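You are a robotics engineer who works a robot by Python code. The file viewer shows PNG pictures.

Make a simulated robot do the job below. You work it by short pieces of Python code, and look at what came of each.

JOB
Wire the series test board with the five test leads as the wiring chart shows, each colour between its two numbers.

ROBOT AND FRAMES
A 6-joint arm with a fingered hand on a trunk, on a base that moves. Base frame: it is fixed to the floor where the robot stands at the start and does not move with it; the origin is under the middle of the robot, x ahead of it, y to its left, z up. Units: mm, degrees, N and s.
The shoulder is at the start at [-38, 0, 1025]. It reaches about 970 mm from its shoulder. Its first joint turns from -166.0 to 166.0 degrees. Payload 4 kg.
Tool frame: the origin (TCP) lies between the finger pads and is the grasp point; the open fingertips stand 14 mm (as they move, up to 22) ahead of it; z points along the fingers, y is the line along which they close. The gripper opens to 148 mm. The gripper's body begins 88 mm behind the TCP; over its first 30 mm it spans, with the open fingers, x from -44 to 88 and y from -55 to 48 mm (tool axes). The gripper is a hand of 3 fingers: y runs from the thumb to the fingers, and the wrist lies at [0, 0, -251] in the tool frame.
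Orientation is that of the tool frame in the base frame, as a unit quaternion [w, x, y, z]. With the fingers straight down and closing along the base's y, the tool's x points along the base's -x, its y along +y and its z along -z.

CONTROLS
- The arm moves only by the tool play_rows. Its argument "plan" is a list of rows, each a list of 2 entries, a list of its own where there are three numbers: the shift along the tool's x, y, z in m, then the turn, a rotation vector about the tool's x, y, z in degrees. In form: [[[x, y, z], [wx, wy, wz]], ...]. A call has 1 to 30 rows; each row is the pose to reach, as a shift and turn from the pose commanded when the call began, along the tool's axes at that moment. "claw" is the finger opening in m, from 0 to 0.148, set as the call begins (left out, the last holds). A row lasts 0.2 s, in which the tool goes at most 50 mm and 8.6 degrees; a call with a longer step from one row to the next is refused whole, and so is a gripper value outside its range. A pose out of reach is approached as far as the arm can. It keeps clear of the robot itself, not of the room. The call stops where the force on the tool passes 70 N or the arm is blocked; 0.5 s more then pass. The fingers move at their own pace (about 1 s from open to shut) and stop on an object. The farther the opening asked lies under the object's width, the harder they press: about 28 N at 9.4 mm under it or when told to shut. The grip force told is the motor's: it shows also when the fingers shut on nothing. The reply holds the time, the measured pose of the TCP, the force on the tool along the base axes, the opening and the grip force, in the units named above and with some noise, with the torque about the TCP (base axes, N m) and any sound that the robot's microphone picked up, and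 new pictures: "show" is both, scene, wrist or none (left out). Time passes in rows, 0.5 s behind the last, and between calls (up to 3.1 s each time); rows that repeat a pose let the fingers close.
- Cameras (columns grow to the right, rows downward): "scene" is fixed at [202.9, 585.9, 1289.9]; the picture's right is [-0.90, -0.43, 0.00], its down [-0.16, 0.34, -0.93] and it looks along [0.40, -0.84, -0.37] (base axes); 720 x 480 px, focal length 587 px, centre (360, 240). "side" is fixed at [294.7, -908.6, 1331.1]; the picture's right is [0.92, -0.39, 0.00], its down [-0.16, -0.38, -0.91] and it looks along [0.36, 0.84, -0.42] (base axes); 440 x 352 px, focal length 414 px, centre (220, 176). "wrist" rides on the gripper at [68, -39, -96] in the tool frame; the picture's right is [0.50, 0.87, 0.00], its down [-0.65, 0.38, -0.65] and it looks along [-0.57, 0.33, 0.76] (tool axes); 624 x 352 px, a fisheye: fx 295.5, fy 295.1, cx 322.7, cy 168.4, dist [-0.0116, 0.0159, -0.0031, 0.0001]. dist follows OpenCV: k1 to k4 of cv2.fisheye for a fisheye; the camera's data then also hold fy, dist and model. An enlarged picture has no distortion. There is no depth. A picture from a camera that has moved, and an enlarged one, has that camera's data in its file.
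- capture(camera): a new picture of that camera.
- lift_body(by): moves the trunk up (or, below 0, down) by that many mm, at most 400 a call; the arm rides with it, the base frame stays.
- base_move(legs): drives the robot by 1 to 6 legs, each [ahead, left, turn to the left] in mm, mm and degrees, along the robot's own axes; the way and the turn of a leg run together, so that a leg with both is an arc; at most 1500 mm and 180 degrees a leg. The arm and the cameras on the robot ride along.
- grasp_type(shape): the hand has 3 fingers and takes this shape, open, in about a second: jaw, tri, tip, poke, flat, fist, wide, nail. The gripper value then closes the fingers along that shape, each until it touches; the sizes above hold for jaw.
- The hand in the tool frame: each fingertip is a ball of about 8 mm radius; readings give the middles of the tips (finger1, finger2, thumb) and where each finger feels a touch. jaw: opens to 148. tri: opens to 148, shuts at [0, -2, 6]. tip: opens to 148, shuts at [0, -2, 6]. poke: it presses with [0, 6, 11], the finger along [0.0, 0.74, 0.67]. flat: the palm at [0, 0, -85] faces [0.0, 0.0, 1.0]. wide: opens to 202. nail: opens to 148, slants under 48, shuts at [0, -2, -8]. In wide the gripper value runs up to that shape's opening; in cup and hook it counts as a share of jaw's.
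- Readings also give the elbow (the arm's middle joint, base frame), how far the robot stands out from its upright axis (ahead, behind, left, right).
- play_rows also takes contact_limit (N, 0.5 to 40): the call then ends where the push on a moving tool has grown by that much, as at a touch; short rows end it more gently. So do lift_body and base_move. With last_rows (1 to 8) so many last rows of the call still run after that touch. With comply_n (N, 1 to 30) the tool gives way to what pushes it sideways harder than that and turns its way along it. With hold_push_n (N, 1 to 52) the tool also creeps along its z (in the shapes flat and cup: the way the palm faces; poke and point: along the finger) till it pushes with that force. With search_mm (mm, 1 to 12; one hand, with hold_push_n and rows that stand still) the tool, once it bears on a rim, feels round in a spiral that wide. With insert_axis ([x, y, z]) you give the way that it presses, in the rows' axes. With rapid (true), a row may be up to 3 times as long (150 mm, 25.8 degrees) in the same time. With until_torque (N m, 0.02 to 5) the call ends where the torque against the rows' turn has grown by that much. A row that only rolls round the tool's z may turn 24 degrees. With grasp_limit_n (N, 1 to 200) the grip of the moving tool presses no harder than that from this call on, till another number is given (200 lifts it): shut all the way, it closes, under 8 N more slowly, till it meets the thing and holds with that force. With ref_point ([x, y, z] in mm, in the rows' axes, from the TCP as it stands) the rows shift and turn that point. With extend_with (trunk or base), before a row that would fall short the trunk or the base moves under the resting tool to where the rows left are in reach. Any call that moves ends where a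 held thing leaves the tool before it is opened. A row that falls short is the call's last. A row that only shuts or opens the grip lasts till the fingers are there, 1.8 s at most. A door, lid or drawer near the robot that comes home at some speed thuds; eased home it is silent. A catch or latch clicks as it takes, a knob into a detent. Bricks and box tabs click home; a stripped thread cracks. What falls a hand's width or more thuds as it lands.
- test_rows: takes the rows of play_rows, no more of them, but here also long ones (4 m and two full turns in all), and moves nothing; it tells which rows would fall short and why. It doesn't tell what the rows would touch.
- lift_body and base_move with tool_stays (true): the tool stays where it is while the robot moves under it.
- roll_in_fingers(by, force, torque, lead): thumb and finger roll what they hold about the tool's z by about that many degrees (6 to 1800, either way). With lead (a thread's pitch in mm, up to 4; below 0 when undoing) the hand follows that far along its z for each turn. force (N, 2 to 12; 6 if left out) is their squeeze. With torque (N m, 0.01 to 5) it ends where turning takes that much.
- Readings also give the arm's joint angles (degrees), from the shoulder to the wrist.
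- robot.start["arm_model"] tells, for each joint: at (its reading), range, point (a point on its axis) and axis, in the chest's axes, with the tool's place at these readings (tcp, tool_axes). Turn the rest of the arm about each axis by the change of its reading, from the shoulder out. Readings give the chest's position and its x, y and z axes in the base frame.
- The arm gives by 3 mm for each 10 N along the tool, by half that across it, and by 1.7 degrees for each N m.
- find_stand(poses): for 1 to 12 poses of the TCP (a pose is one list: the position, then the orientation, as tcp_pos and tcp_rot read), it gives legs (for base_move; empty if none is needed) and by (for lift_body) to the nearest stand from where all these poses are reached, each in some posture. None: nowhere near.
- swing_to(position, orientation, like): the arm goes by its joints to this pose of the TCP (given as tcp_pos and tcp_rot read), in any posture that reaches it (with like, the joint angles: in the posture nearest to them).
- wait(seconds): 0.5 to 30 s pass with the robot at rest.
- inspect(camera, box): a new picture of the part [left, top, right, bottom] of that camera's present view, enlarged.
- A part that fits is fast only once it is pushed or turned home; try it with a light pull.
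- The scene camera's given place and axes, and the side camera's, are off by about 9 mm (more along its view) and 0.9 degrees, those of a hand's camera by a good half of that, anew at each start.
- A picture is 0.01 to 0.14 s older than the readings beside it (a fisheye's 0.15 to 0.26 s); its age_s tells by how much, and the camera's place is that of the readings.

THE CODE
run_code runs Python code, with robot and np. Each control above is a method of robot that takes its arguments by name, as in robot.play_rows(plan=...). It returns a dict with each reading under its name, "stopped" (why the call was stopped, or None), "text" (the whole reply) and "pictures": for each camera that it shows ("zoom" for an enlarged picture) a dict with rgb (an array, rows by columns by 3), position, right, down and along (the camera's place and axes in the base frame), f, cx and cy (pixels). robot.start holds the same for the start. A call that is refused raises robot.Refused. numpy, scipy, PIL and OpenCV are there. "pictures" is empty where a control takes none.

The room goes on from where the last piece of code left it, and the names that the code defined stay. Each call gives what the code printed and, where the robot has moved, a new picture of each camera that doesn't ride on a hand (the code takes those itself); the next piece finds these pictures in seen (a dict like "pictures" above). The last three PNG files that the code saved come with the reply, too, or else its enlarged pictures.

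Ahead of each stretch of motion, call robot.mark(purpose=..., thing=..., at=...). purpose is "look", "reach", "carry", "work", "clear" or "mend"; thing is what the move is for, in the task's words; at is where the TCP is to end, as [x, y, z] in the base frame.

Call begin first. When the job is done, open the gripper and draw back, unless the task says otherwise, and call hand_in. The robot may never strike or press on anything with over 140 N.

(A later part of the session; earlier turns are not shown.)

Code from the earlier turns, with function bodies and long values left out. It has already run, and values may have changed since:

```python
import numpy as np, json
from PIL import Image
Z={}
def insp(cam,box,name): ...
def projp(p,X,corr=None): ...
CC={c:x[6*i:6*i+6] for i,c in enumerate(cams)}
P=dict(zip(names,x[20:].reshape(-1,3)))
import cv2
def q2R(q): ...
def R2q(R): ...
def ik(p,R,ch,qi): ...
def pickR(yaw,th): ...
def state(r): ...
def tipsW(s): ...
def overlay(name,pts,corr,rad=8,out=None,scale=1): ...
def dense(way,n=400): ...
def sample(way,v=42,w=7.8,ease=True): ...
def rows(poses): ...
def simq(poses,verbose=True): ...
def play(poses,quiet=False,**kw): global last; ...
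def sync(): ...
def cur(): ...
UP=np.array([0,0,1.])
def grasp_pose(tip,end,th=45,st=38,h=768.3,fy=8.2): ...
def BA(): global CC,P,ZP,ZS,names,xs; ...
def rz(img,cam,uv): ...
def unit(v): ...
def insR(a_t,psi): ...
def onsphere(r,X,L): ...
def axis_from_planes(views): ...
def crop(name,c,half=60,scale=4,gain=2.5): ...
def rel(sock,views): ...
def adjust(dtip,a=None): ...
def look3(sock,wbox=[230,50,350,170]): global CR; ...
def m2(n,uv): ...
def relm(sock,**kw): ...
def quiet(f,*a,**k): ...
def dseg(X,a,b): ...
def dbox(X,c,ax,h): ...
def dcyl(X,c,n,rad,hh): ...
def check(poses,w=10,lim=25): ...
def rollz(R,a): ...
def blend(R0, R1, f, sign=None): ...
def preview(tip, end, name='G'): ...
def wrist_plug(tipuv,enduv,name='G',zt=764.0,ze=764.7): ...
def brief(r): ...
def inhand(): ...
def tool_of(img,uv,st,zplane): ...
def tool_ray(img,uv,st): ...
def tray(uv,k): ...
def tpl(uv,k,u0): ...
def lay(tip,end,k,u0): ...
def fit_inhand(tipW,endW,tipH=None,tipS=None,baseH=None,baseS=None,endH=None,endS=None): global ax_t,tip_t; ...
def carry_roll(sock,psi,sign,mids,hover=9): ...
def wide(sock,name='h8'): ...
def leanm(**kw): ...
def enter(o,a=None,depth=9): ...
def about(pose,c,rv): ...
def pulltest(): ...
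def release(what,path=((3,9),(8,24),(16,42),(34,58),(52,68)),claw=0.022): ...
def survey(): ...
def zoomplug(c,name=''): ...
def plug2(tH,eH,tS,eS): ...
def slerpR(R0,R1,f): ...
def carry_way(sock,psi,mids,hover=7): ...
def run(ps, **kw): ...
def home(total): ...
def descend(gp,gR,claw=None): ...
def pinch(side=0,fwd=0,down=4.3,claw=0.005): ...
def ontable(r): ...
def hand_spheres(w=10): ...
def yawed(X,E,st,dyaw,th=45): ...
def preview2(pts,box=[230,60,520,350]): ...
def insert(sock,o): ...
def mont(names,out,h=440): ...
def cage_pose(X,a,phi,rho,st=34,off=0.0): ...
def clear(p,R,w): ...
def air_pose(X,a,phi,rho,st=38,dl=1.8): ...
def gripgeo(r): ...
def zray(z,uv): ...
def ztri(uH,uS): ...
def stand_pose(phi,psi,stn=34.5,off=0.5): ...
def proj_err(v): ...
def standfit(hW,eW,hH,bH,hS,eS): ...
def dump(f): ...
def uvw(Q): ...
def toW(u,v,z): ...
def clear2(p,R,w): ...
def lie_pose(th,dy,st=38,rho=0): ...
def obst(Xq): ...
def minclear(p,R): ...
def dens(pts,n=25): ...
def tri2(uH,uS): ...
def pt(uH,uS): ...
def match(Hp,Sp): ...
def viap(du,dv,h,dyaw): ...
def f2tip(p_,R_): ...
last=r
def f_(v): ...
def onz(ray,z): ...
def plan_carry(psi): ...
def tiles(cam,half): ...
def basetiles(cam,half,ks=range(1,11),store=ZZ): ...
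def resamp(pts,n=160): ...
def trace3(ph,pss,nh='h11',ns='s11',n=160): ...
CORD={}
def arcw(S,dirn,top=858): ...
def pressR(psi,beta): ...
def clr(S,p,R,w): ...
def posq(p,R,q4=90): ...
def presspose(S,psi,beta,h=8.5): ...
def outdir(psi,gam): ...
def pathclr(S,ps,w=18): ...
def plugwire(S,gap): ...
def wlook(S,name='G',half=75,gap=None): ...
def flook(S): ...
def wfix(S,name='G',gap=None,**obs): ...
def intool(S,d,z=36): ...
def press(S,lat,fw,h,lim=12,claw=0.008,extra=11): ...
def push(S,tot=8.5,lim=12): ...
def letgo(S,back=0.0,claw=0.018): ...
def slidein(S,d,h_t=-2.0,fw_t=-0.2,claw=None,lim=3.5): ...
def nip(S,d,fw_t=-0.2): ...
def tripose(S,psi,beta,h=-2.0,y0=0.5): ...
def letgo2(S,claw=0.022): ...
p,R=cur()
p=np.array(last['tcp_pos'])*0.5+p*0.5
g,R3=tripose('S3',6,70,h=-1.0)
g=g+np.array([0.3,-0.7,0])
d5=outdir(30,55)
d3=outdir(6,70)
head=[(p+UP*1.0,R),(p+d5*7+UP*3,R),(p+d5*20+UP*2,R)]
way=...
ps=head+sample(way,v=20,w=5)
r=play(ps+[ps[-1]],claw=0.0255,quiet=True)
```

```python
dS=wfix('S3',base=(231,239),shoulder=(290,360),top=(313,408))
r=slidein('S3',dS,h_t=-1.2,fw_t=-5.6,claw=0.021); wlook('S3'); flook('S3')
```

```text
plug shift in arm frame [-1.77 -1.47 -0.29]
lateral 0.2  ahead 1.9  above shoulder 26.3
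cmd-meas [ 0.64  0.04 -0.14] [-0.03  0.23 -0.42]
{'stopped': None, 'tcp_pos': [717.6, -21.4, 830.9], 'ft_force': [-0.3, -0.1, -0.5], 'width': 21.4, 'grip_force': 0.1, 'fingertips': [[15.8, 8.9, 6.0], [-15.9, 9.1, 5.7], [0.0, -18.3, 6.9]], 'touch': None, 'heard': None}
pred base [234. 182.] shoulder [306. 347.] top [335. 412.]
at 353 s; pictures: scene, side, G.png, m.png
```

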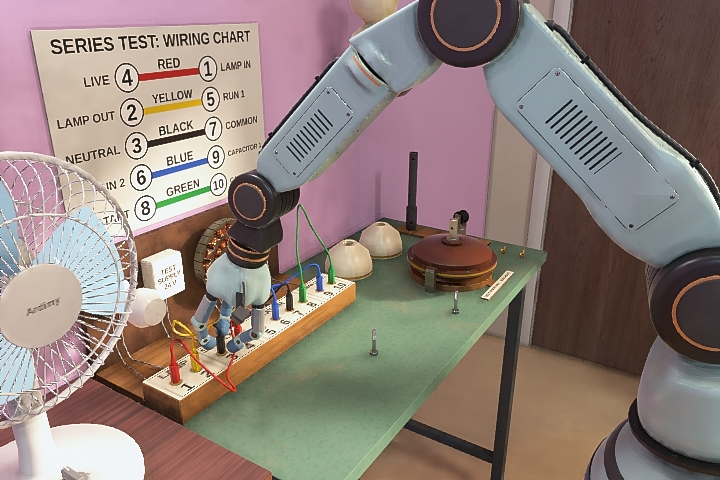

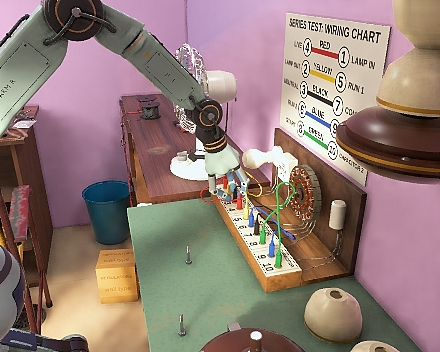

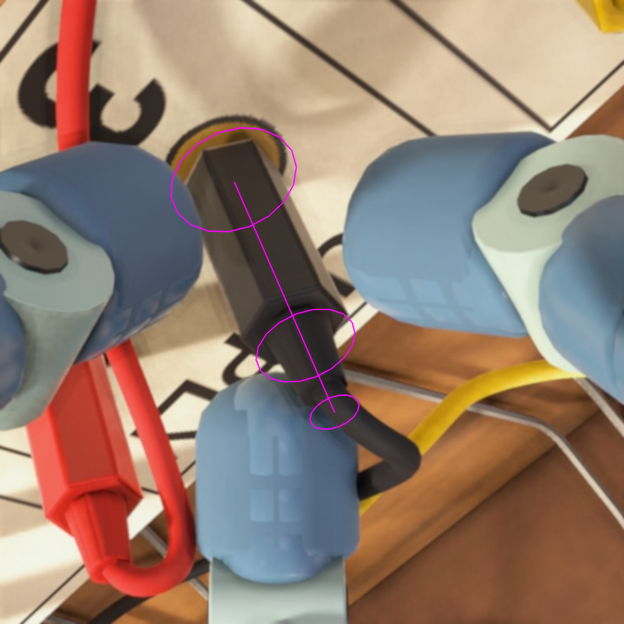

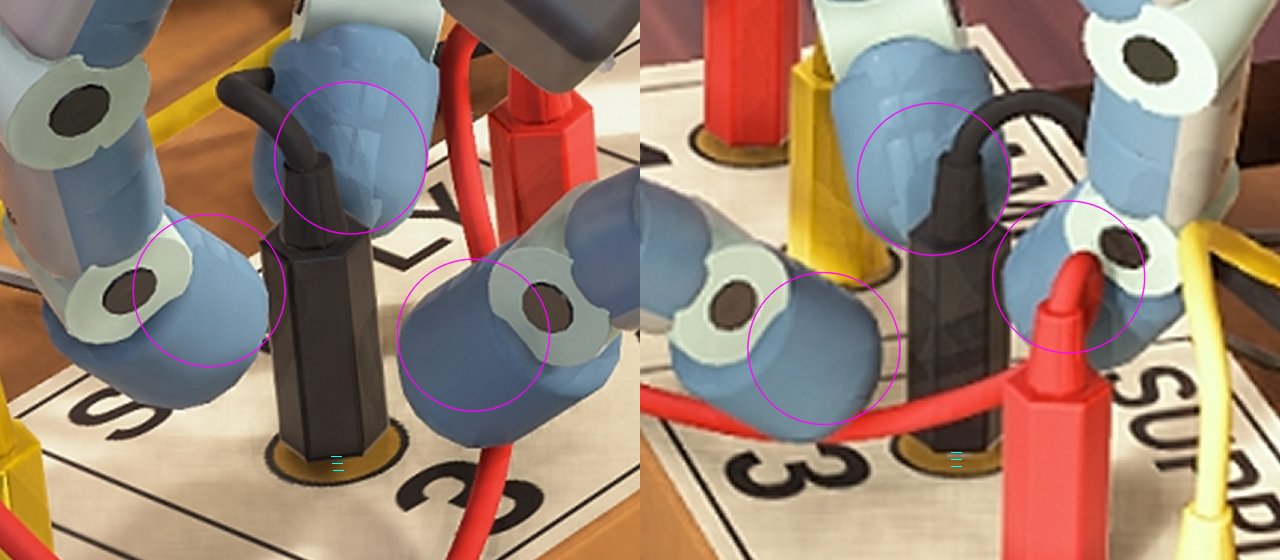

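```python
dS=wfix('S3',base=(226,170),shoulder=(296,333),top=(322,398))
r=nip('S3',dS,fw_t=-5.6)
if r['touch'] and sum(t is not None for t in r['touch'])>=2 and abs(r['ft_force'][2])<5 and r['stopped'] is None: r=push('S3',tot=8.0)
wlook('S3',gap=0); flook('S3')
```

```text
plug shift in arm frame [-1.58  0.56 -1.09]
lateral 1.6  ahead -4.6  above shoulder -0.1
cmd-meas [ 0.64 -0.44  0.06] [-0.04  0.39 -0.42]
{'stopped': None, 'tcp_pos': [718.3, -19.6, 830.0], 'ft_force': [0.0, 0.9, 0.8], 'width': 8.5, 'grip_force': 13.8, 'fingertips': [[10.0, 5.8, 6.9], [-14.8, 8.0, 5.8], [-0.1, -12.3, 6.0]], 'touch': [[2.9, 5.4, 6.4], [-8.3, 6.3, 5.7], [-2.8, -5.9, 8.8]], 'heard': None}
cmd-meas [ 1.44 -1.14 -4.94] [-0.05  0.4  -0.35]
{'stopped': None, 'tcp_pos': [717.5, -18.9, 827.0], 'ft_force': [-4.1, -0.3, 9.1], 'width': 9.3, 'grip_force': 22.1, 'fingertips': [[8.3, 3.2, 3.8], [-11.7, 7.7, 4.0], [-1.1, -6.6, 4.0]], 'touch': [[2.9, 3.3, 3.7], [-7.4, 7.4, 4.9], [-0.7, -2.9, 4.9]], 'heard': None}
went down 3.0
pred base [234. 175.] shoulder [303. 334.] top [332. 400.]
at 355 s; pictures: scene, side, G.png, m.png
```

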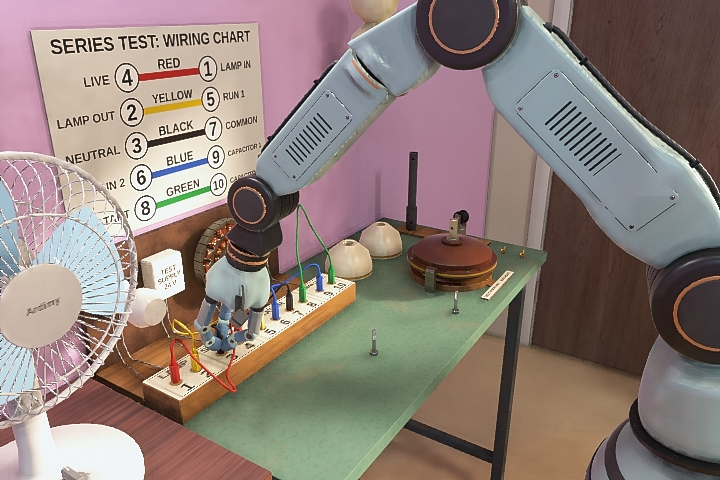

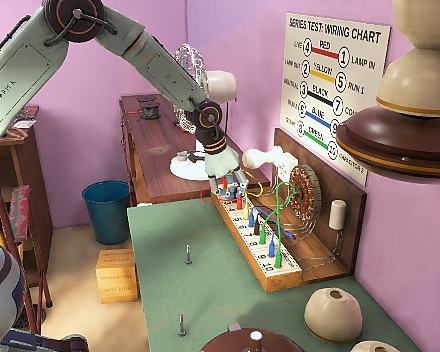

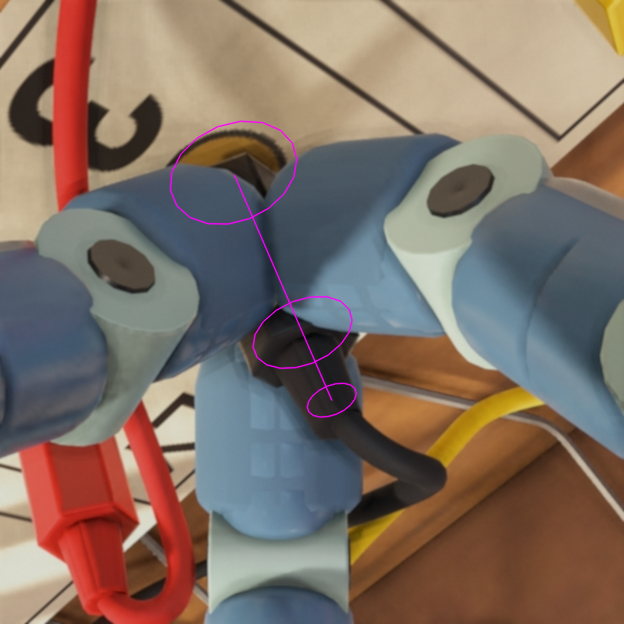

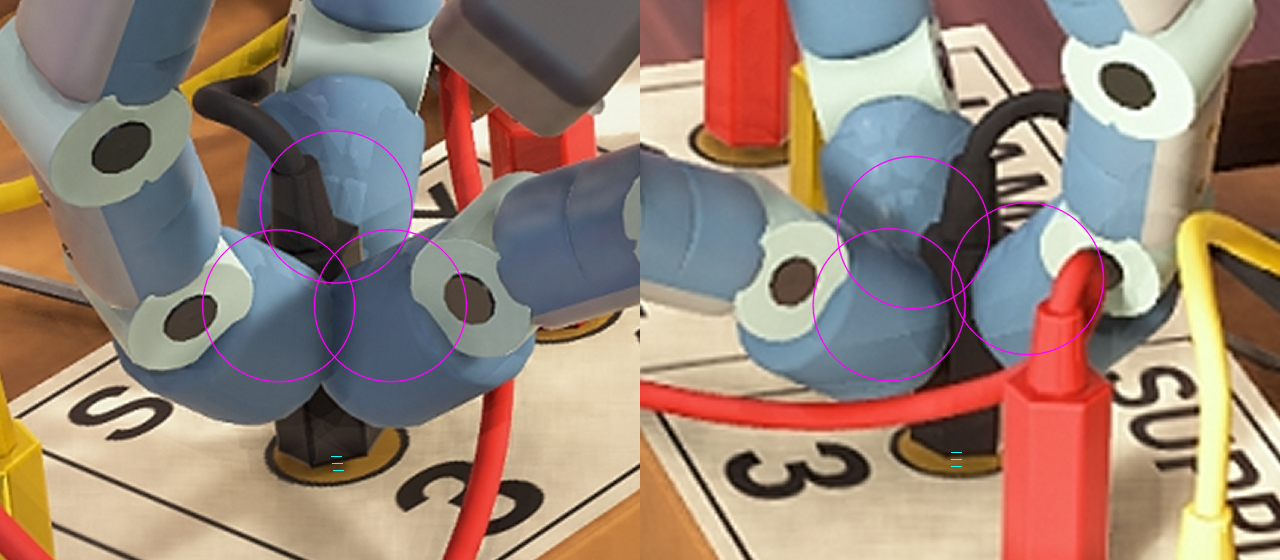

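```python
p,R=cur(); hz=unit([R[0,2],R[1,2],0])
robot.mark(purpose='work',thing='press the plug home in socket 3',at=[float(v) for v in p-hz*2.2-UP*2.5])
r=play([(p-hz*1.3-UP*0.5,R),(p-hz*2.2-UP*1.6,R),(p-hz*2.4-UP*2.8,R)],quiet=True,contact_limit=9); brief(r)
wlook('S3',gap=0); flook('S3')
Image.fromarray(np.vstack([basetiles('scene',30,ks=(1,2,3,4,5)),basetiles('side',24,ks=(1,2,3,4,5))])).save('fb.png')
```

```text
cmd-meas [-0.35  0.11 -3.84] [-0.14  0.48 -0.36]
{'stopped': None, 'tcp_pos': [716.9, -20.4, 823.1], 'ft_force': [-1.6, -0.5, 9.9], 'width': 9.7, 'grip_force': 22.3, 'fingertips': [[7.9, 2.1, 4.4], [-11.7, 7.7, 4.0], [0.2, -6.6, 2.6]], 'touch': [[2.7, 1.9, 4.7], [-6.8, 6.5, 4.4], [0.1, -2.0, 5.3]], 'heard': None}
pred base [229. 170.] shoulder [300. 332.] top [330. 401.]
at 356 s; pictures: scene, side, G.png, m.png, fb.png
```

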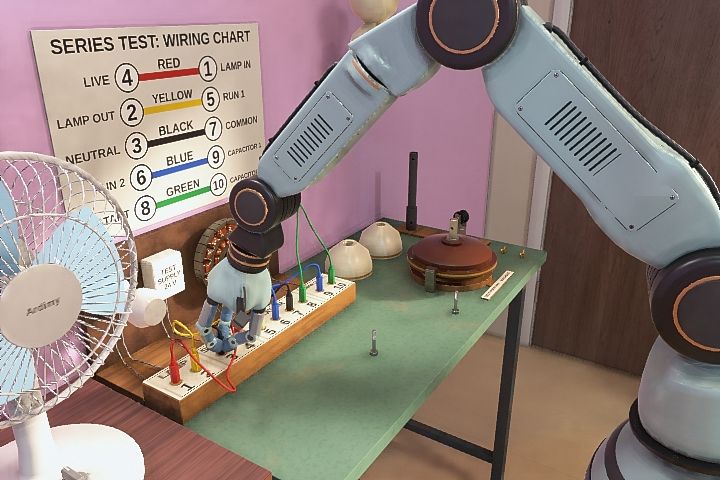

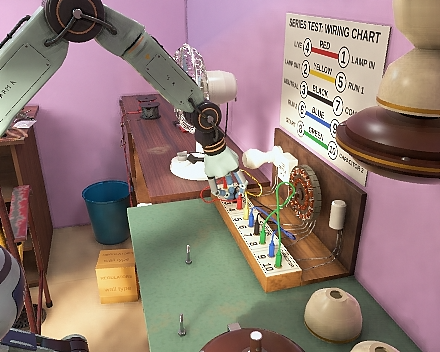

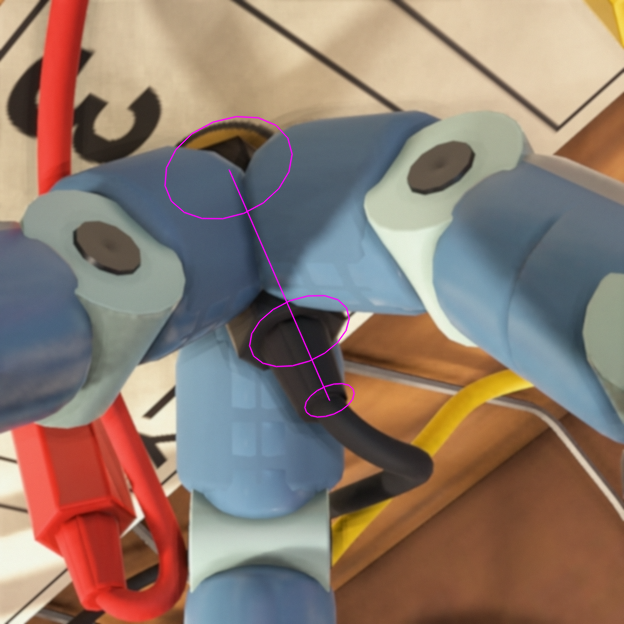

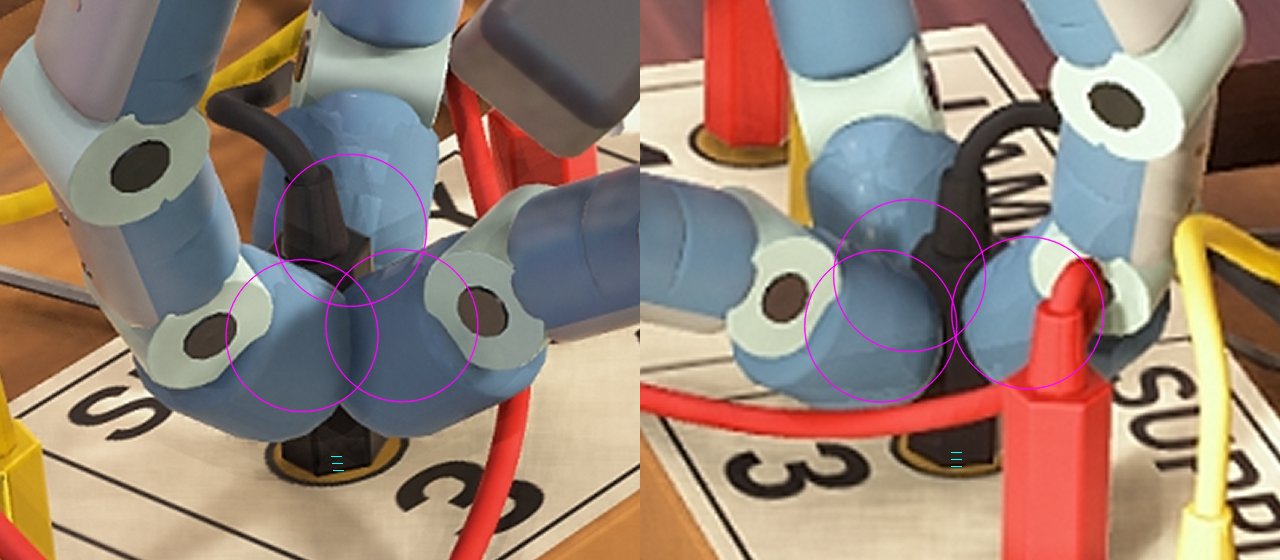

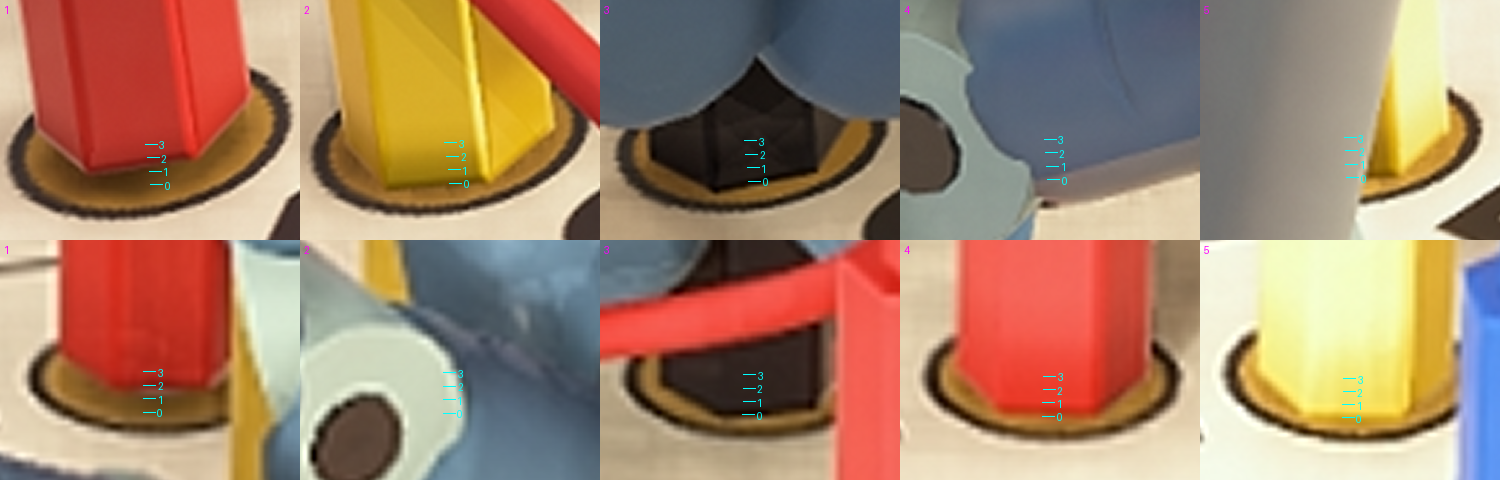

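```python
r=letgo2('S3',claw=0.024); wlook('S3',gap=0); flook('S3')
S='S1'
def detail(S,p,R,w):
    HS=hand_spheres(w); out={}
    for i,(c,rr,n) in enumerate(HS):
        Xc=p+R@c; part=['f1','f2','th'][i//13]+str(i%13) if i<39 else n
        for k in ('red','yellow'):
            C=CORD[k]; m=~((np.linalg.norm((C-P[S])[:,:2],axis=1)<5)&(C[:,2]<856)); d=np.linalg.norm(C[m]-Xc,axis=1); j=d.argmin()
            if d[j]-rr-1.7<out.get(k,(99,))[0]: out[k]=(round(d[j]-rr-1.7,1),part,np.round(C[m][j]-Xc).tolist())
        for k in ('bulb','fan'):
            d=obst(Xc)[k]-rr
            if d<out.get(k,(999,))[0]: out[k]=(round(d,1),part)
    return out
for beta in (72,78,84):
    for psi in (10,15,20,25):
        g,R=tripose(S,psi,beta,h=-1)
        print(beta,psi)
        for s_ in (30,15,-4): print('   ',s_,detail(S,g+UP*s_,R,20))
```

```text
cmd-meas [-0.25 -0.69 -0.3 ] [ 0.04  0.47 -0.41]
{'stopped': None, 'tcp_pos': [716.8, -19.6, 822.7], 'ft_force': [0.3, 0.8, 0.3], 'width': 23.3, 'grip_force': 0.1, 'fingertips': [[17.8, 11.2, 6.1], [-17.2, 10.1, 5.6], [-0.1, -20.0, 6.4]], 'touch': None, 'heard': None}
pred base [227. 167.] shoulder [299. 331.] top [329. 400.]
72 10
    30 {'red': (np.float64(-2.6), 'f20', [-10.0, -0.0, 1.0]), 'yellow': (np.float64(0.5), 'f24', [-4.0, -12.0, -4.0]), 'bulb': (np.float64(14.7), 'f26'), 'fan': (np.float64(15.9), 'cam')}
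    15 {'red': (np.float64(1.0), 'f22', [-12.0, 2.0, 5.0]), 'yellow': (np.float64(-5.6), 'f26', [-1.0, -6.0, -4.0]), 'bulb': (np.float64(12.9), 'f28'), 'fan': (np.float64(24.4), 'cam')}
    -4 {'red': (np.float64(-3.0), 'th4', [-1.0, -10.0, 0.0]), 'yellow': (np.float64(-13.5), 'f28', [1.0, 0.0, -1.0]), 'bulb': (np.float64(15.1), 'f28'), 'fan': (np.float64(30.1), 'wrist')}
72 15
    30 {'red': (np.float64(-1.3), 'f20', [-11.0, 1.0, 2.0]), 'yellow': (np.float64(2.4), 'f24', [-6.0, -13.0, -4.0]), 'bulb': (np.float64(11.8), 'f26'), 'fan': (np.float64(23.3), 'cam')}
    15 {'red': (np.float64(-0.2), 'th1', [-1.0, -12.0, -2.0]), 'yellow': (np.float64(-3.7), 'f26', [-3.0, -7.0, -4.0]), 'bulb': (np.float64(9.2), 'f28'), 'fan': (np.float64(31.4), 'cam')}
    -4 {'red': (np.float64(-5.8), 'th4', [-2.0, -7.0, 0.0]), 'yellow': (np.float64(-12.2), 'f28', [-1.0, -2.0, -1.0]), 'bulb': (np.float64(11.5), 'f28'), 'fan': (np.float64(36.7), 'wrist')}
72 20
    30 {'red': (np.float64(-0.2), 'f20', [-12.0, -1.0, 2.0]), 'yellow': (np.float64(4.4), 'f24', [-4.0, -16.0, -3.0]), 'bulb': (np.float64(8.7), 'f28'), 'fan': (np.float64(31.0), 'cam')}
    15 {'red': (np.float64(-2.1), 'th1', [0.0, -10.0, -1.0]), 'yellow': (np.float64(-1.1), 'f26', [-4.0, -10.0, -4.0]), 'bulb': (np.float64(5.6), 'f28'), 'fan': (np.float64(38.8), 'cam')}
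    -4 {'red': (np.float64(-8.5), 'th4', [-1.0, -4.0, 1.0]), 'yellow': (np.float64(-9.3), 'f28', [-3.0, -4.0, -1.0]), 'bulb': (np.float64(8.1), 'f28'), 'fan': (np.float64(43.0), 'wrist')}
72 25
    30 {'red': (np.float64(1.0), 'f20', [-13.0, -2.0, 2.0]), 'yellow': (np.float64(6.5), 'f24', [-6.0, -18.0, -3.0]), 'bulb': (np.float64(5.5), 'f28'), 'fan': (np.float64(39.0), 'cam')}
    15 {'red': (np.float64(-3.9), 'th2', [3.0, -6.0, -4.0]), 'yellow': (np.float64(1.5), 'f26', [-6.0, -12.0, -4.0]), 'bulb': (np.float64(2.2), 'f28'), 'fan': (np.float64(46.5), 'cam')}
    -4 {'red': (np.float64(-10.3), 'th4', [-1.0, -1.0, 2.0]), 'yellow': (np.float64(-5.9), 'f28', [-4.0, -8.0, -1.0]), 'bulb': (np.float64(4.9), 'f28'), 'fan': (np.float64(48.7), 'wrist')}
78 10
    30 {'red': (np.float64(-2.4), 'f20', [-10.0, -0.0, 1.0]), 'yellow': (np.float64(1.4), 'f24', [-6.0, -12.0, -4.0]), 'bulb': (np.float64(10.4), 'f28'), 'fan': (np.float64(9.1), 'cam')}
    15 {'red': (np.float64(2.1), 'f22', [-12.0, 3.0, 6.0]), 'yellow': (np.float64(-4.2), 'f26', [-4.0, -7.0, -3.0]), 'bulb': (np.float64(7.6), 'f28'), 'fan': (np.float64(17.2), 'cam')}
    -4 {'red': (np.float64(-2.1), 'th4', [-0.0, -10.0, -3.0]), 'yellow': (np.float64(-12.2), 'f28', [-2.0, -2.0, -0.0]), 'bulb': (np.float64(10.2), 'f28'), 'fan': (np.float64(23.5), 'wrist')}
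78 15
    30 {'red': (np.float64(-1.0), 'f20', [-11.0, 1.0, 2.0]), 'yellow': (np.float64(3.4), 'f24', [-4.0, -15.0, -3.0]), 'bulb': (np.float64(7.0), 'f28'), 'fan': (np.float64(15.8), 'cam')}
    15 {'red': (np.float64(0.5), 'th1', [1.0, -12.0, -4.0]), 'yellow': (np.float64(-1.6), 'f26', [-4.0, -10.0, -3.0]), 'bulb': (np.float64(3.9), 'f28'), 'fan': (np.float64(23.6), 'cam')}
    -4 {'red': (np.float64(-5.0), 'th4', [0.0, -7.0, -3.0]), 'yellow': (np.float64(-8.9), 'f28', [-2.0, -5.0, -1.0]), 'bulb': (np.float64(6.7), 'f28'), 'fan': (np.float64(27.9), 'wrist')}
78 20
    30 {'red': (np.float64(0.1), 'f20', [-12.0, -1.0, 2.0]), 'yellow': (np.float64(5.5), 'f24', [-6.0, -17.0, -3.0]), 'bulb': (np.float64(3.7), 'f28'), 'fan': (np.float64(22.9), 'cam')}
    15 {'red': (np.float64(-1.3), 'th1', [2.0, -10.0, -3.0]), 'yellow': (np.float64(1.2), 'f26', [-7.0, -12.0, -3.0]), 'bulb': (np.float64(0.3), 'f28'), 'fan': (np.float64(30.4), 'cam')}
    -4 {'red': (np.float64(-7.7), 'th4', [1.0, -5.0, -2.0]), 'yellow': (np.float64(-5.3), 'f28', [-6.0, -8.0, -1.0]), 'bulb': (np.float64(3.4), 'f28'), 'fan': (np.float64(32.1), 'wrist')}
78 25
    30 {'red': (np.float64(1.3), 'f20', [-13.0, -2.0, 2.0]), 'yellow': (np.float64(7.9), 'f24', [-8.0, -19.0, -3.0]), 'bulb': (np.float64(0.7), 'f28'), 'fan': (np.float64(30.4), 'cam')}
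    15 {'red': (np.float64(-3.2), 'th1', [1.0, -8.0, -3.0]), 'yellow': (np.float64(4.3), 'f26', [-7.0, -15.0, -4.0]), 'bulb': (np.float64(-2.9), 'f28'), 'fan': (np.float64(36.4), 'wrist')}
    -4 {'red': (np.float64(-10.2), 'th4', [-0.0, -2.0, -2.0]), 'yellow': (np.float64(-1.5), 'f28', [-9.0, -10.0, -1.0]), 'bulb': (np.float64(0.4), 'f28'), 'fan': (np.float64(36.2), 'wrist')}
84 10
    30 {'red': (np.float64(-2.2), 'f20', [-10.0, -0.0, 1.0]), 'yellow': (np.float64(2.1), 'f24', [-4.0, -14.0, -2.0]), 'bulb': (np.float64(5.2), 'f28'), 'fan': (np.float64(2.8), 'cam')}
    15 {'red': (np.float64(2.8), 'th0', [-1.0, -15.0, -3.0]), 'yellow': (np.float64(-2.5), 'f26', [-5.0, -8.0, -3.0]), 'bulb': (np.float64(2.4), 'f28'), 'fan': (np.float64(10.5), 'cam')}
    -4 {'red': (np.float64(-0.7), 'th3', [-0.0, -11.0, -1.0]), 'yellow': (np.float64(-8.8), 'f28', [-4.0, -4.0, 0.0]), 'bulb': (np.float64(5.4), 'f29'), 'fan': (np.float64(16.5), 'wrist')}
84 15
    30 {'red': (np.float64(-0.8), 'f20', [-11.0, -1.0, 1.0]), 'yellow': (np.float64(4.3), 'f24', [-6.0, -16.0, -2.0]), 'bulb': (np.float64(1.8), 'f28'), 'fan': (np.float64(8.8), 'cam')}
    15 {'red': (np.float64(1.2), 'th0', [0.0, -13.0, -2.0]), 'yellow': (np.float64(0.5), 'f26', [-5.0, -12.0, -3.0]), 'bulb': (np.float64(-1.3), 'f28'), 'fan': (np.float64(16.3), 'cam')}
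    -4 {'red': (np.float64(-3.2), 'th3', [-1.0, -9.0, -1.0]), 'yellow': (np.float64(-4.9), 'f28', [-4.0, -9.0, -1.0]), 'bulb': (np.float64(2.0), 'f29'), 'fan': (np.float64(18.8), 'wrist')}
84 20
    30 {'red': (np.float64(0.3), 'f20', [-12.0, -1.0, 2.0]), 'yellow': (np.float64(6.7), 'f24', [-8.0, -18.0, -2.0]), 'bulb': (np.float64(-1.4), 'f28'), 'fan': (np.float64(15.2), 'cam')}
    15 {'red': (np.float64(-0.5), 'th0', [-0.0, -12.0, -2.0]), 'yellow': (np.float64(3.6), 'f26', [-8.0, -14.0, -3.0]), 'bulb': (np.float64(-4.7), 'f28'), 'fan': (np.float64(22.4), 'cam')}
    -4 {'red': (np.float64(-5.6), 'th3', [-0.0, -7.0, -0.0]), 'yellow': (np.float64(-1.2), 'f28', [-7.0, -12.0, -1.0]), 'bulb': (np.float64(-1.1), 'f29'), 'fan': (np.float64(20.9), 'wrist')}
84 25
    30 {'red': (np.float64(1.5), 'f20', [-13.0, -2.0, 2.0]), 'yellow': (np.float64(9.2), 'f24', [-9.0, -20.0, -2.0]), 'bulb': (np.float64(-4.2), 'f28'), 'fan': (np.float64(22.0), 'cam')}
    15 {'red': (np.float64(-2.0), 'th0', [-1.0, -10.0, -2.0]), 'yellow': (np.float64(6.9), 'f26', [-10.0, -17.0, -3.0]), 'bulb': (np.float64(-7.8), 'f28'), 'fan': (np.float64(24.9), 'wrist')}
    -4 {'red': (np.float64(-7.8), 'th3', [-1.0, -4.0, -0.0]), 'yellow': (np.float64(2.8), 'f28', [-10.0, -15.0, -1.0]), 'bulb': (np.float64(-3.8), 'f29'), 'fan': (np.float64(23.0), 'wrist')}
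at 357 s; pictures: scene, side, G.png, m.png
```

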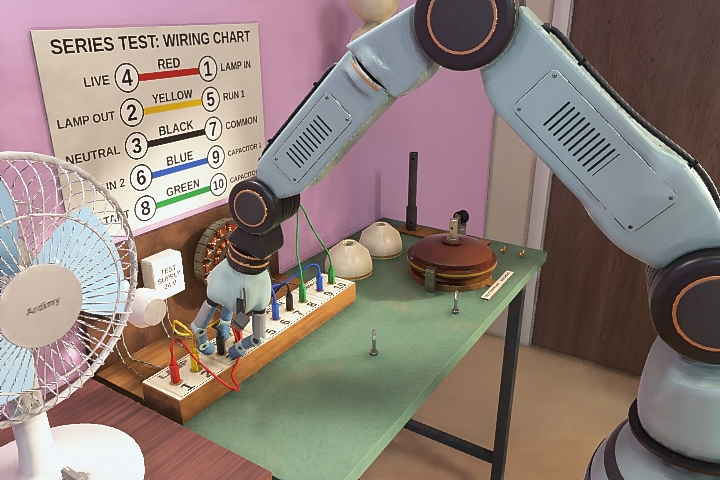

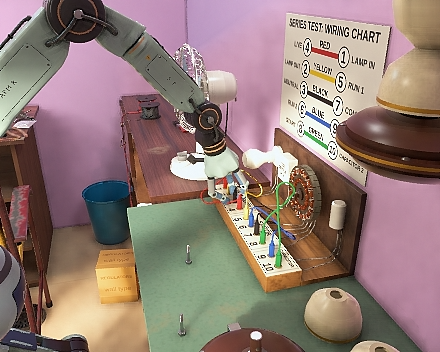

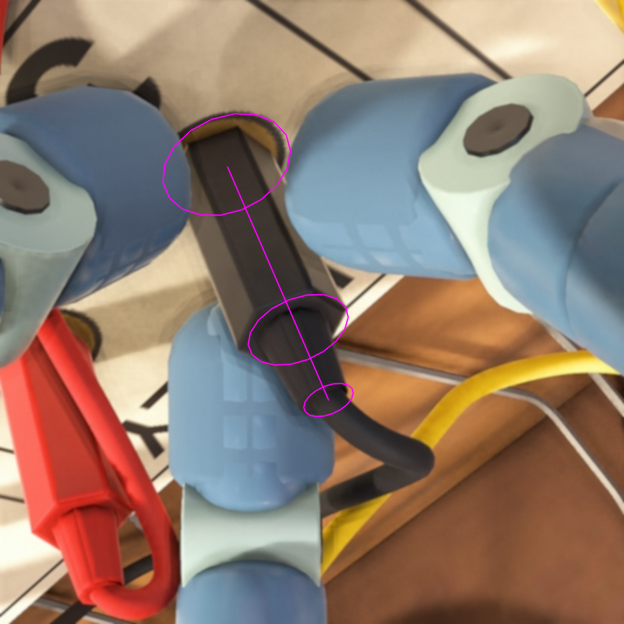

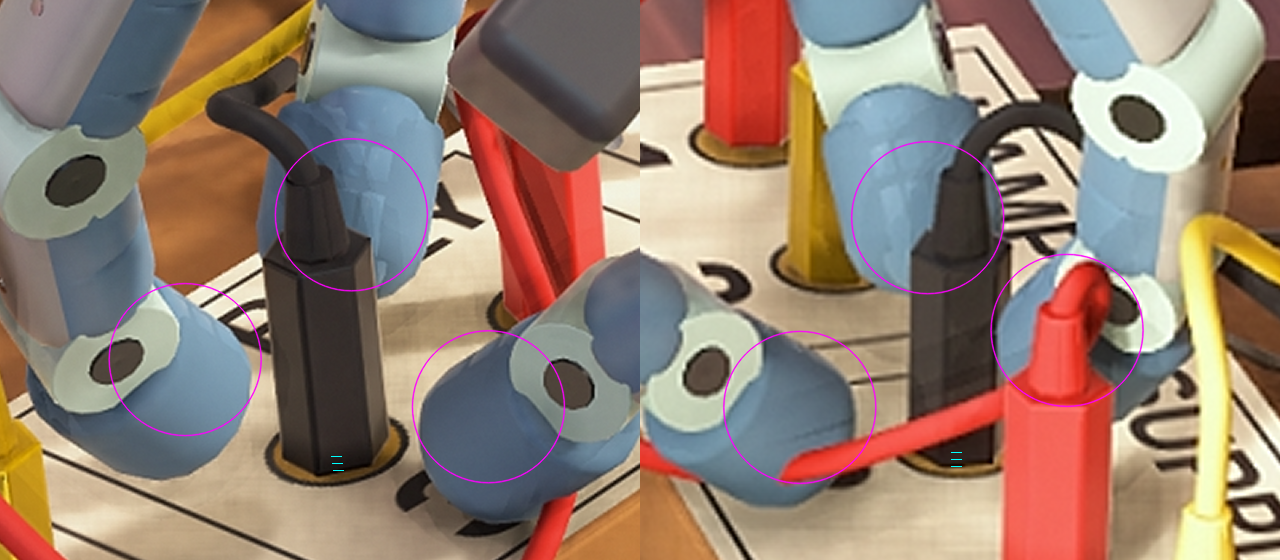

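```python
p,R=cur(); g,R1_=tripose('S1',15,74,h=-1.0); g=g+np.array([-1.0,-0.5,0]); d3=outdir(6,72)
head=[(p+UP*2.0,R),(p+UP*10+d3*2,R),(p+UP*8+d3*18,R)]
way=[head[-1],(p+UP*8+d3*48+[0,6,0],slerpR(R,R1_,0.12)),(np.array([706,28,893.]),slerpR(R,R1_,0.55)),(g+UP*60+[-7,-6,0],slerpR(R,R1_,0.95)),(g+UP*46,R1_)]
ps=head+sample(way,v=20,w=5); check(ps,24,30)
for q,Q in ps: print(np.round(q),detail('S3' if q[1]<0 else 'S1',q,Q,23))
```

```text
n 12 qmin [-11.  22.  85.  -2.  23.  -4.   0.] qmax [-3. 29. 99.  1. 39. -2.  0.] step [2. 2. 4. 1. 3. 1. 0.] 
 qend [-11.4  29.4  85.3  -1.6  38.7  -2.9   0. ]
{'strip': (1.9, 'finger', 0), 'bulb': (12.4, 'finger', 11), 'fan': (12.8, 'cam', 10), 'plugS4': (2.1, 'finger', 0), 'plugS2': (5.9, 'finger', 0), 'plugS1': (19.9, 'finger', 11), 'plugS3': (2.1, 'finger', 0)}
[717. -20. 824.] {'red': (np.float64(-10.6), 'th0', [1.0, -0.0, -2.0]), 'yellow': (np.float64(-6.9), 'f25', [4.0, -3.0, -3.0]), 'bulb': (np.float64(43.4), 'f18'), 'fan': (np.float64(108.9), 'cam')}
[716. -20. 834.] {'red': (np.float64(-1.0), 'th0', [2.0, -2.0, -11.0]), 'yellow': (np.float64(-3.4), 'f24', [5.0, -6.0, -6.0]), 'bulb': (np.float64(42.4), 'f18'), 'fan': (np.float64(104.3), 'cam')}
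[711. -21. 848.] {'red': (np.float64(5.5), 'f20', [-0.0, -16.0, -8.0]), 'yellow': (np.float64(5.3), 'f21', [12.0, -11.0, -7.0]), 'bulb': (np.float64(47.0), 'f18'), 'fan': (np.float64(99.4), 'cam')}
[707. -20. 857.] {'red': (np.float64(11.4), 'f20', [3.0, -16.0, -17.0]), 'yellow': (np.float64(11.8), 'f20', [15.0, -15.0, -11.0]), 'bulb': (np.float64(51.3), 'f18'), 'fan': (np.float64(95.8), 'cam')}
[702. -17. 873.] {'red': (np.float64(26.5), 'f20', [3.0, -23.0, -31.0]), 'yellow': (np.float64(25.1), 'f11', [19.0, 28.0, -16.0]), 'bulb': (np.float64(56.6), 'f14'), 'fan': (np.float64(88.1), 'cam')}
[702.  -5. 885.] {'red': (np.float64(37.0), 'f10', [20.0, 35.0, -29.0]), 'yellow': (np.float64(22.4), 'f10', [21.0, 19.0, -20.0]), 'bulb': (np.float64(54.6), 'f14'), 'fan': (np.float64(74.3), 'cam')}
[704.  12. 891.] {'red': (np.float64(30.8), 'f10', [21.0, 19.0, -32.0]), 'yellow': (np.float64(20.2), 'f10', [23.0, 2.0, -22.0]), 'bulb': (np.float64(51.7), 'f10'), 'fan': (np.float64(58.4), 'cam')}
[706.  29. 893.] {'red': (np.float64(24.9), 'f10', [21.0, 11.0, -28.0]), 'yellow': (np.float64(22.6), 'f20', [19.0, 20.0, -21.0]), 'bulb': (np.float64(47.0), 'f20'), 'fan': (np.float64(42.9), 'cam')}
[712.  45. 893.] {'red': (np.float64(20.2), 'f10', [15.0, -5.0, -28.0]), 'yellow': (np.float64(12.1), 'f20', [13.0, 3.0, -20.0]), 'bulb': (np.float64(36.3), 'f21'), 'fan': (np.float64(28.9), 'cam')}
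[722.  60. 892.] {'red': (np.float64(18.4), 'f20', [-2.0, 13.0, -28.0]), 'yellow': (np.float64(10.8), 'f20', [5.0, -13.0, -18.0]), 'bulb': (np.float64(24.3), 'f24'), 'fan': (np.float64(16.1), 'cam')}
[729.  67. 883.] {'red': (np.float64(9.6), 'f20', [-9.0, 6.0, -19.0]), 'yellow': (np.float64(10.0), 'f20', [-0.0, -20.0, -9.0]), 'bulb': (np.float64(15.3), 'f24'), 'fan': (np.float64(12.8), 'cam')}
[731.  68. 878.] {'red': (np.float64(5.7), 'f20', [-11.0, 4.0, -13.0]), 'yellow': (np.float64(8.7), 'f21', [-4.0, -19.0, -8.0]), 'bulb': (np.float64(12.7), 'f24'), 'fan': (np.float64(13.8), 'cam')}
at 357 s; pictures: none, as the robot has not moved
```

```python
quiet(insp,'scene',[0,130,345,440][0:2]+[450,430],'F1'); quiet(insp,'side',[140,30,340,190],'F2')
ax=unit([0.99,-0.12,0]); u_=np.cross(UP,ax); an=np.radians(np.arange(0,361,8)); c0=np.array([690,277,1045.])
out=[]
for n,cam,sc in (('F1','scene',1),('F2','side',1.5)):
    z=Z[n]; im=cv2.resize(np.ascontiguousarray(np.asarray(z['rgb']).astype(np.uint8)),None,fx=sc,fy=sc,interpolation=cv2.INTER_CUBIC)
    for off,col in ((-50,(255,0,255)),(0,(0,255,0)),(50,(255,0,255))):
        L=np.array([c0+ax*off+140*(np.cos(t)*u_+np.sin(t)*UP) for t in an]); cv2.polylines(im,[np.int32(projp(z,L,CC[cam])*sc*16)],False,col,1,cv2.LINE_AA,4)
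    b=toW(73,18,889); uv=projp(z,b,CC[cam])*sc; cv2.circle(im,(int(uv[0]),int(uv[1])),int(29.5*z['f']/np.dot(b-np.array(z['position']),z['along'])*sc),(255,0,0),1,cv2.LINE_AA)
    q,Q=ps[-2]; b=q+Q@np.array([76,-44,-108.]); uv=projp(z,b,CC[cam])*sc; cv2.circle(im,(int(uv[0]),int(uv[1])),int(22*z['f']/np.dot(b-np.array(z['position']),z['along'])*sc),(0,0,255),2,cv2.LINE_AA)
    Image.fromarray(im).save(n+'.png')
print(b)
```

```text
[639.42 121.85 974.9 ]
at 357 s; pictures: F1.png, F2.png
```

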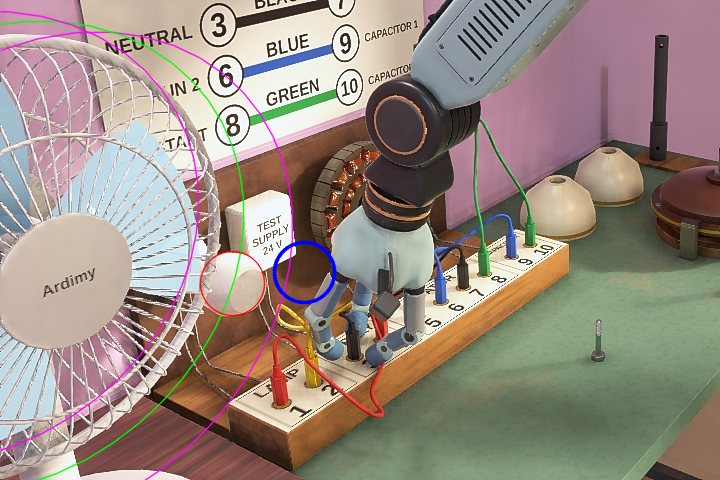

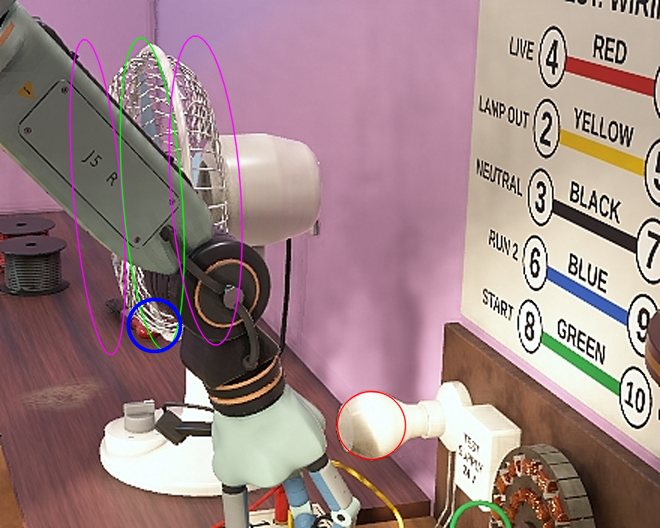

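```python
robot.mark(purpose='mend',thing='reach to press home the red plug standing proud in socket 1',at=[float(v) for v in g])
r=play(ps+[ps[-1]],quiet=True); brief(r)
wlook('S1'); flook('S1')
Image.fromarray(np.vstack([basetiles('scene',30,ks=(1,2,3,4,5)),basetiles('side',24,ks=(1,2,3,4,5))])).save('fb.png')
```

```text
cmd-meas [ 0.26 -0.93  0.11] [-0.04  0.07  0.06]
{'stopped': None, 'tcp_pos': [730.5, 69.2, 877.5], 'ft_force': [-0.4, 0.2, 0.4], 'width': 24.7, 'grip_force': 0.1, 'fingertips': [[16.7, 10.0, 5.3], [-17.2, 10.1, 5.6], [-0.1, -20.0, 6.4]], 'touch': None, 'heard': None}
pred base [282. 265.] shoulder [316. 365.] top [330. 404.]
at 360 s; pictures: scene, side, G.png, m.png, fb.png
```

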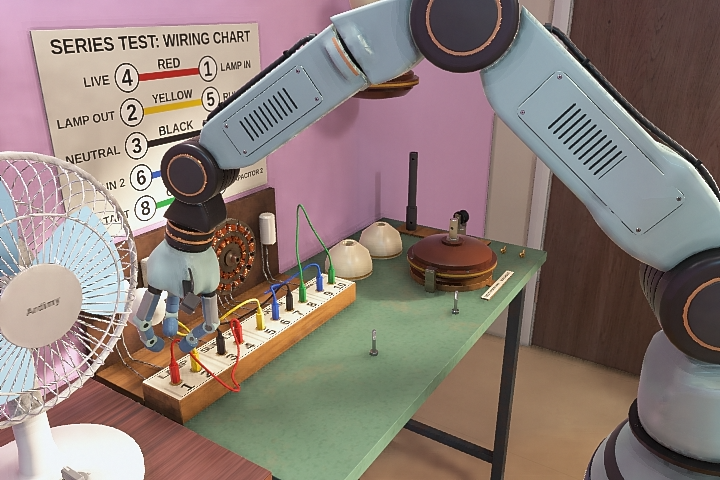

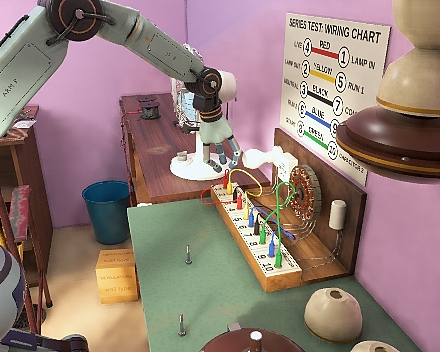

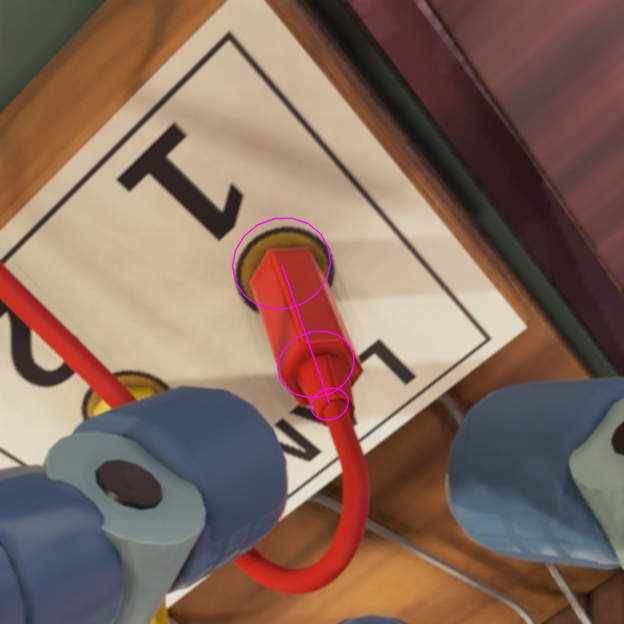

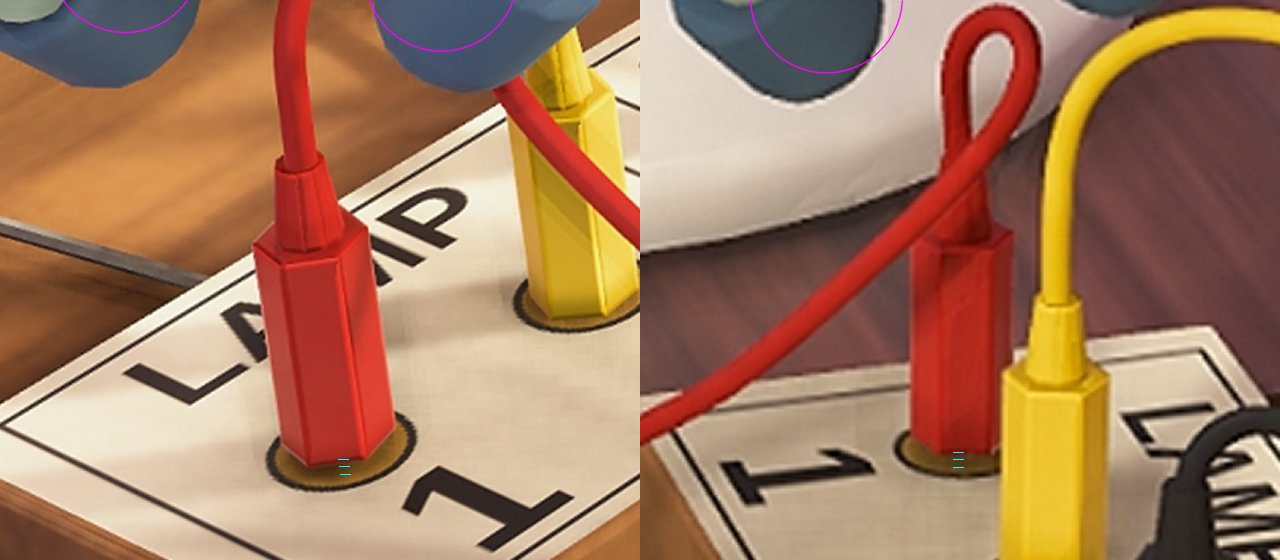

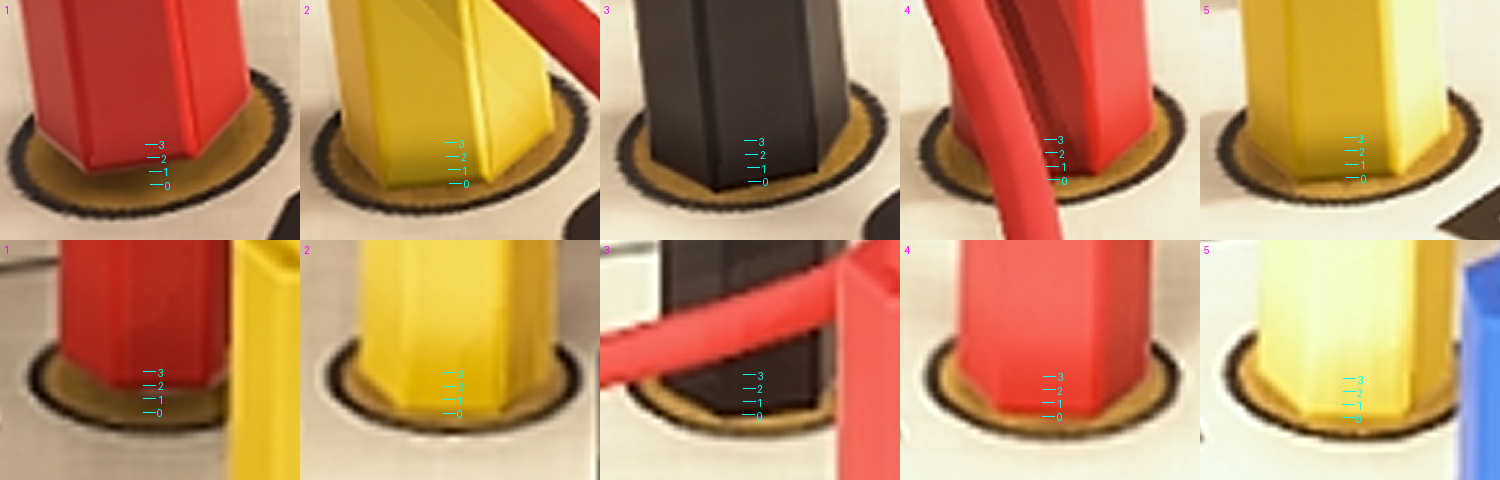

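```python
dS=wfix('S1',base=(286,274),shoulder=(320,374),top=(334,412))
r=slidein('S1',dS,h_t=-1.2,fw_t=-6.0); wlook('S1'); flook('S1')
quiet(insp,'side',[190,115,300,203],'s15'); overlay('s15',[],CC['side'],scale=2)
```

```text
plug shift in arm frame [ 1.41 -0.68  0.17]
lateral -1.5  ahead -3.7  above shoulder 44.7
cmd-meas [ 2.07 -1.44 -1.88] [-0.06  0.23  0.06]
{'stopped': None, 'tcp_pos': [731.2, 69.3, 833.5], 'ft_force': [1.3, -0.1, 0.5], 'width': 24.7, 'grip_force': 0.0, 'fingertips': [[16.7, 10.0, 5.3], [-17.2, 10.1, 5.6], [-0.1, -20.0, 6.4]], 'touch': None, 'heard': None}
pred base [254. 192.] shoulder [307. 349.] top [329. 412.]
at 362 s; pictures: scene, side, G.png, m.png, s15.png
```

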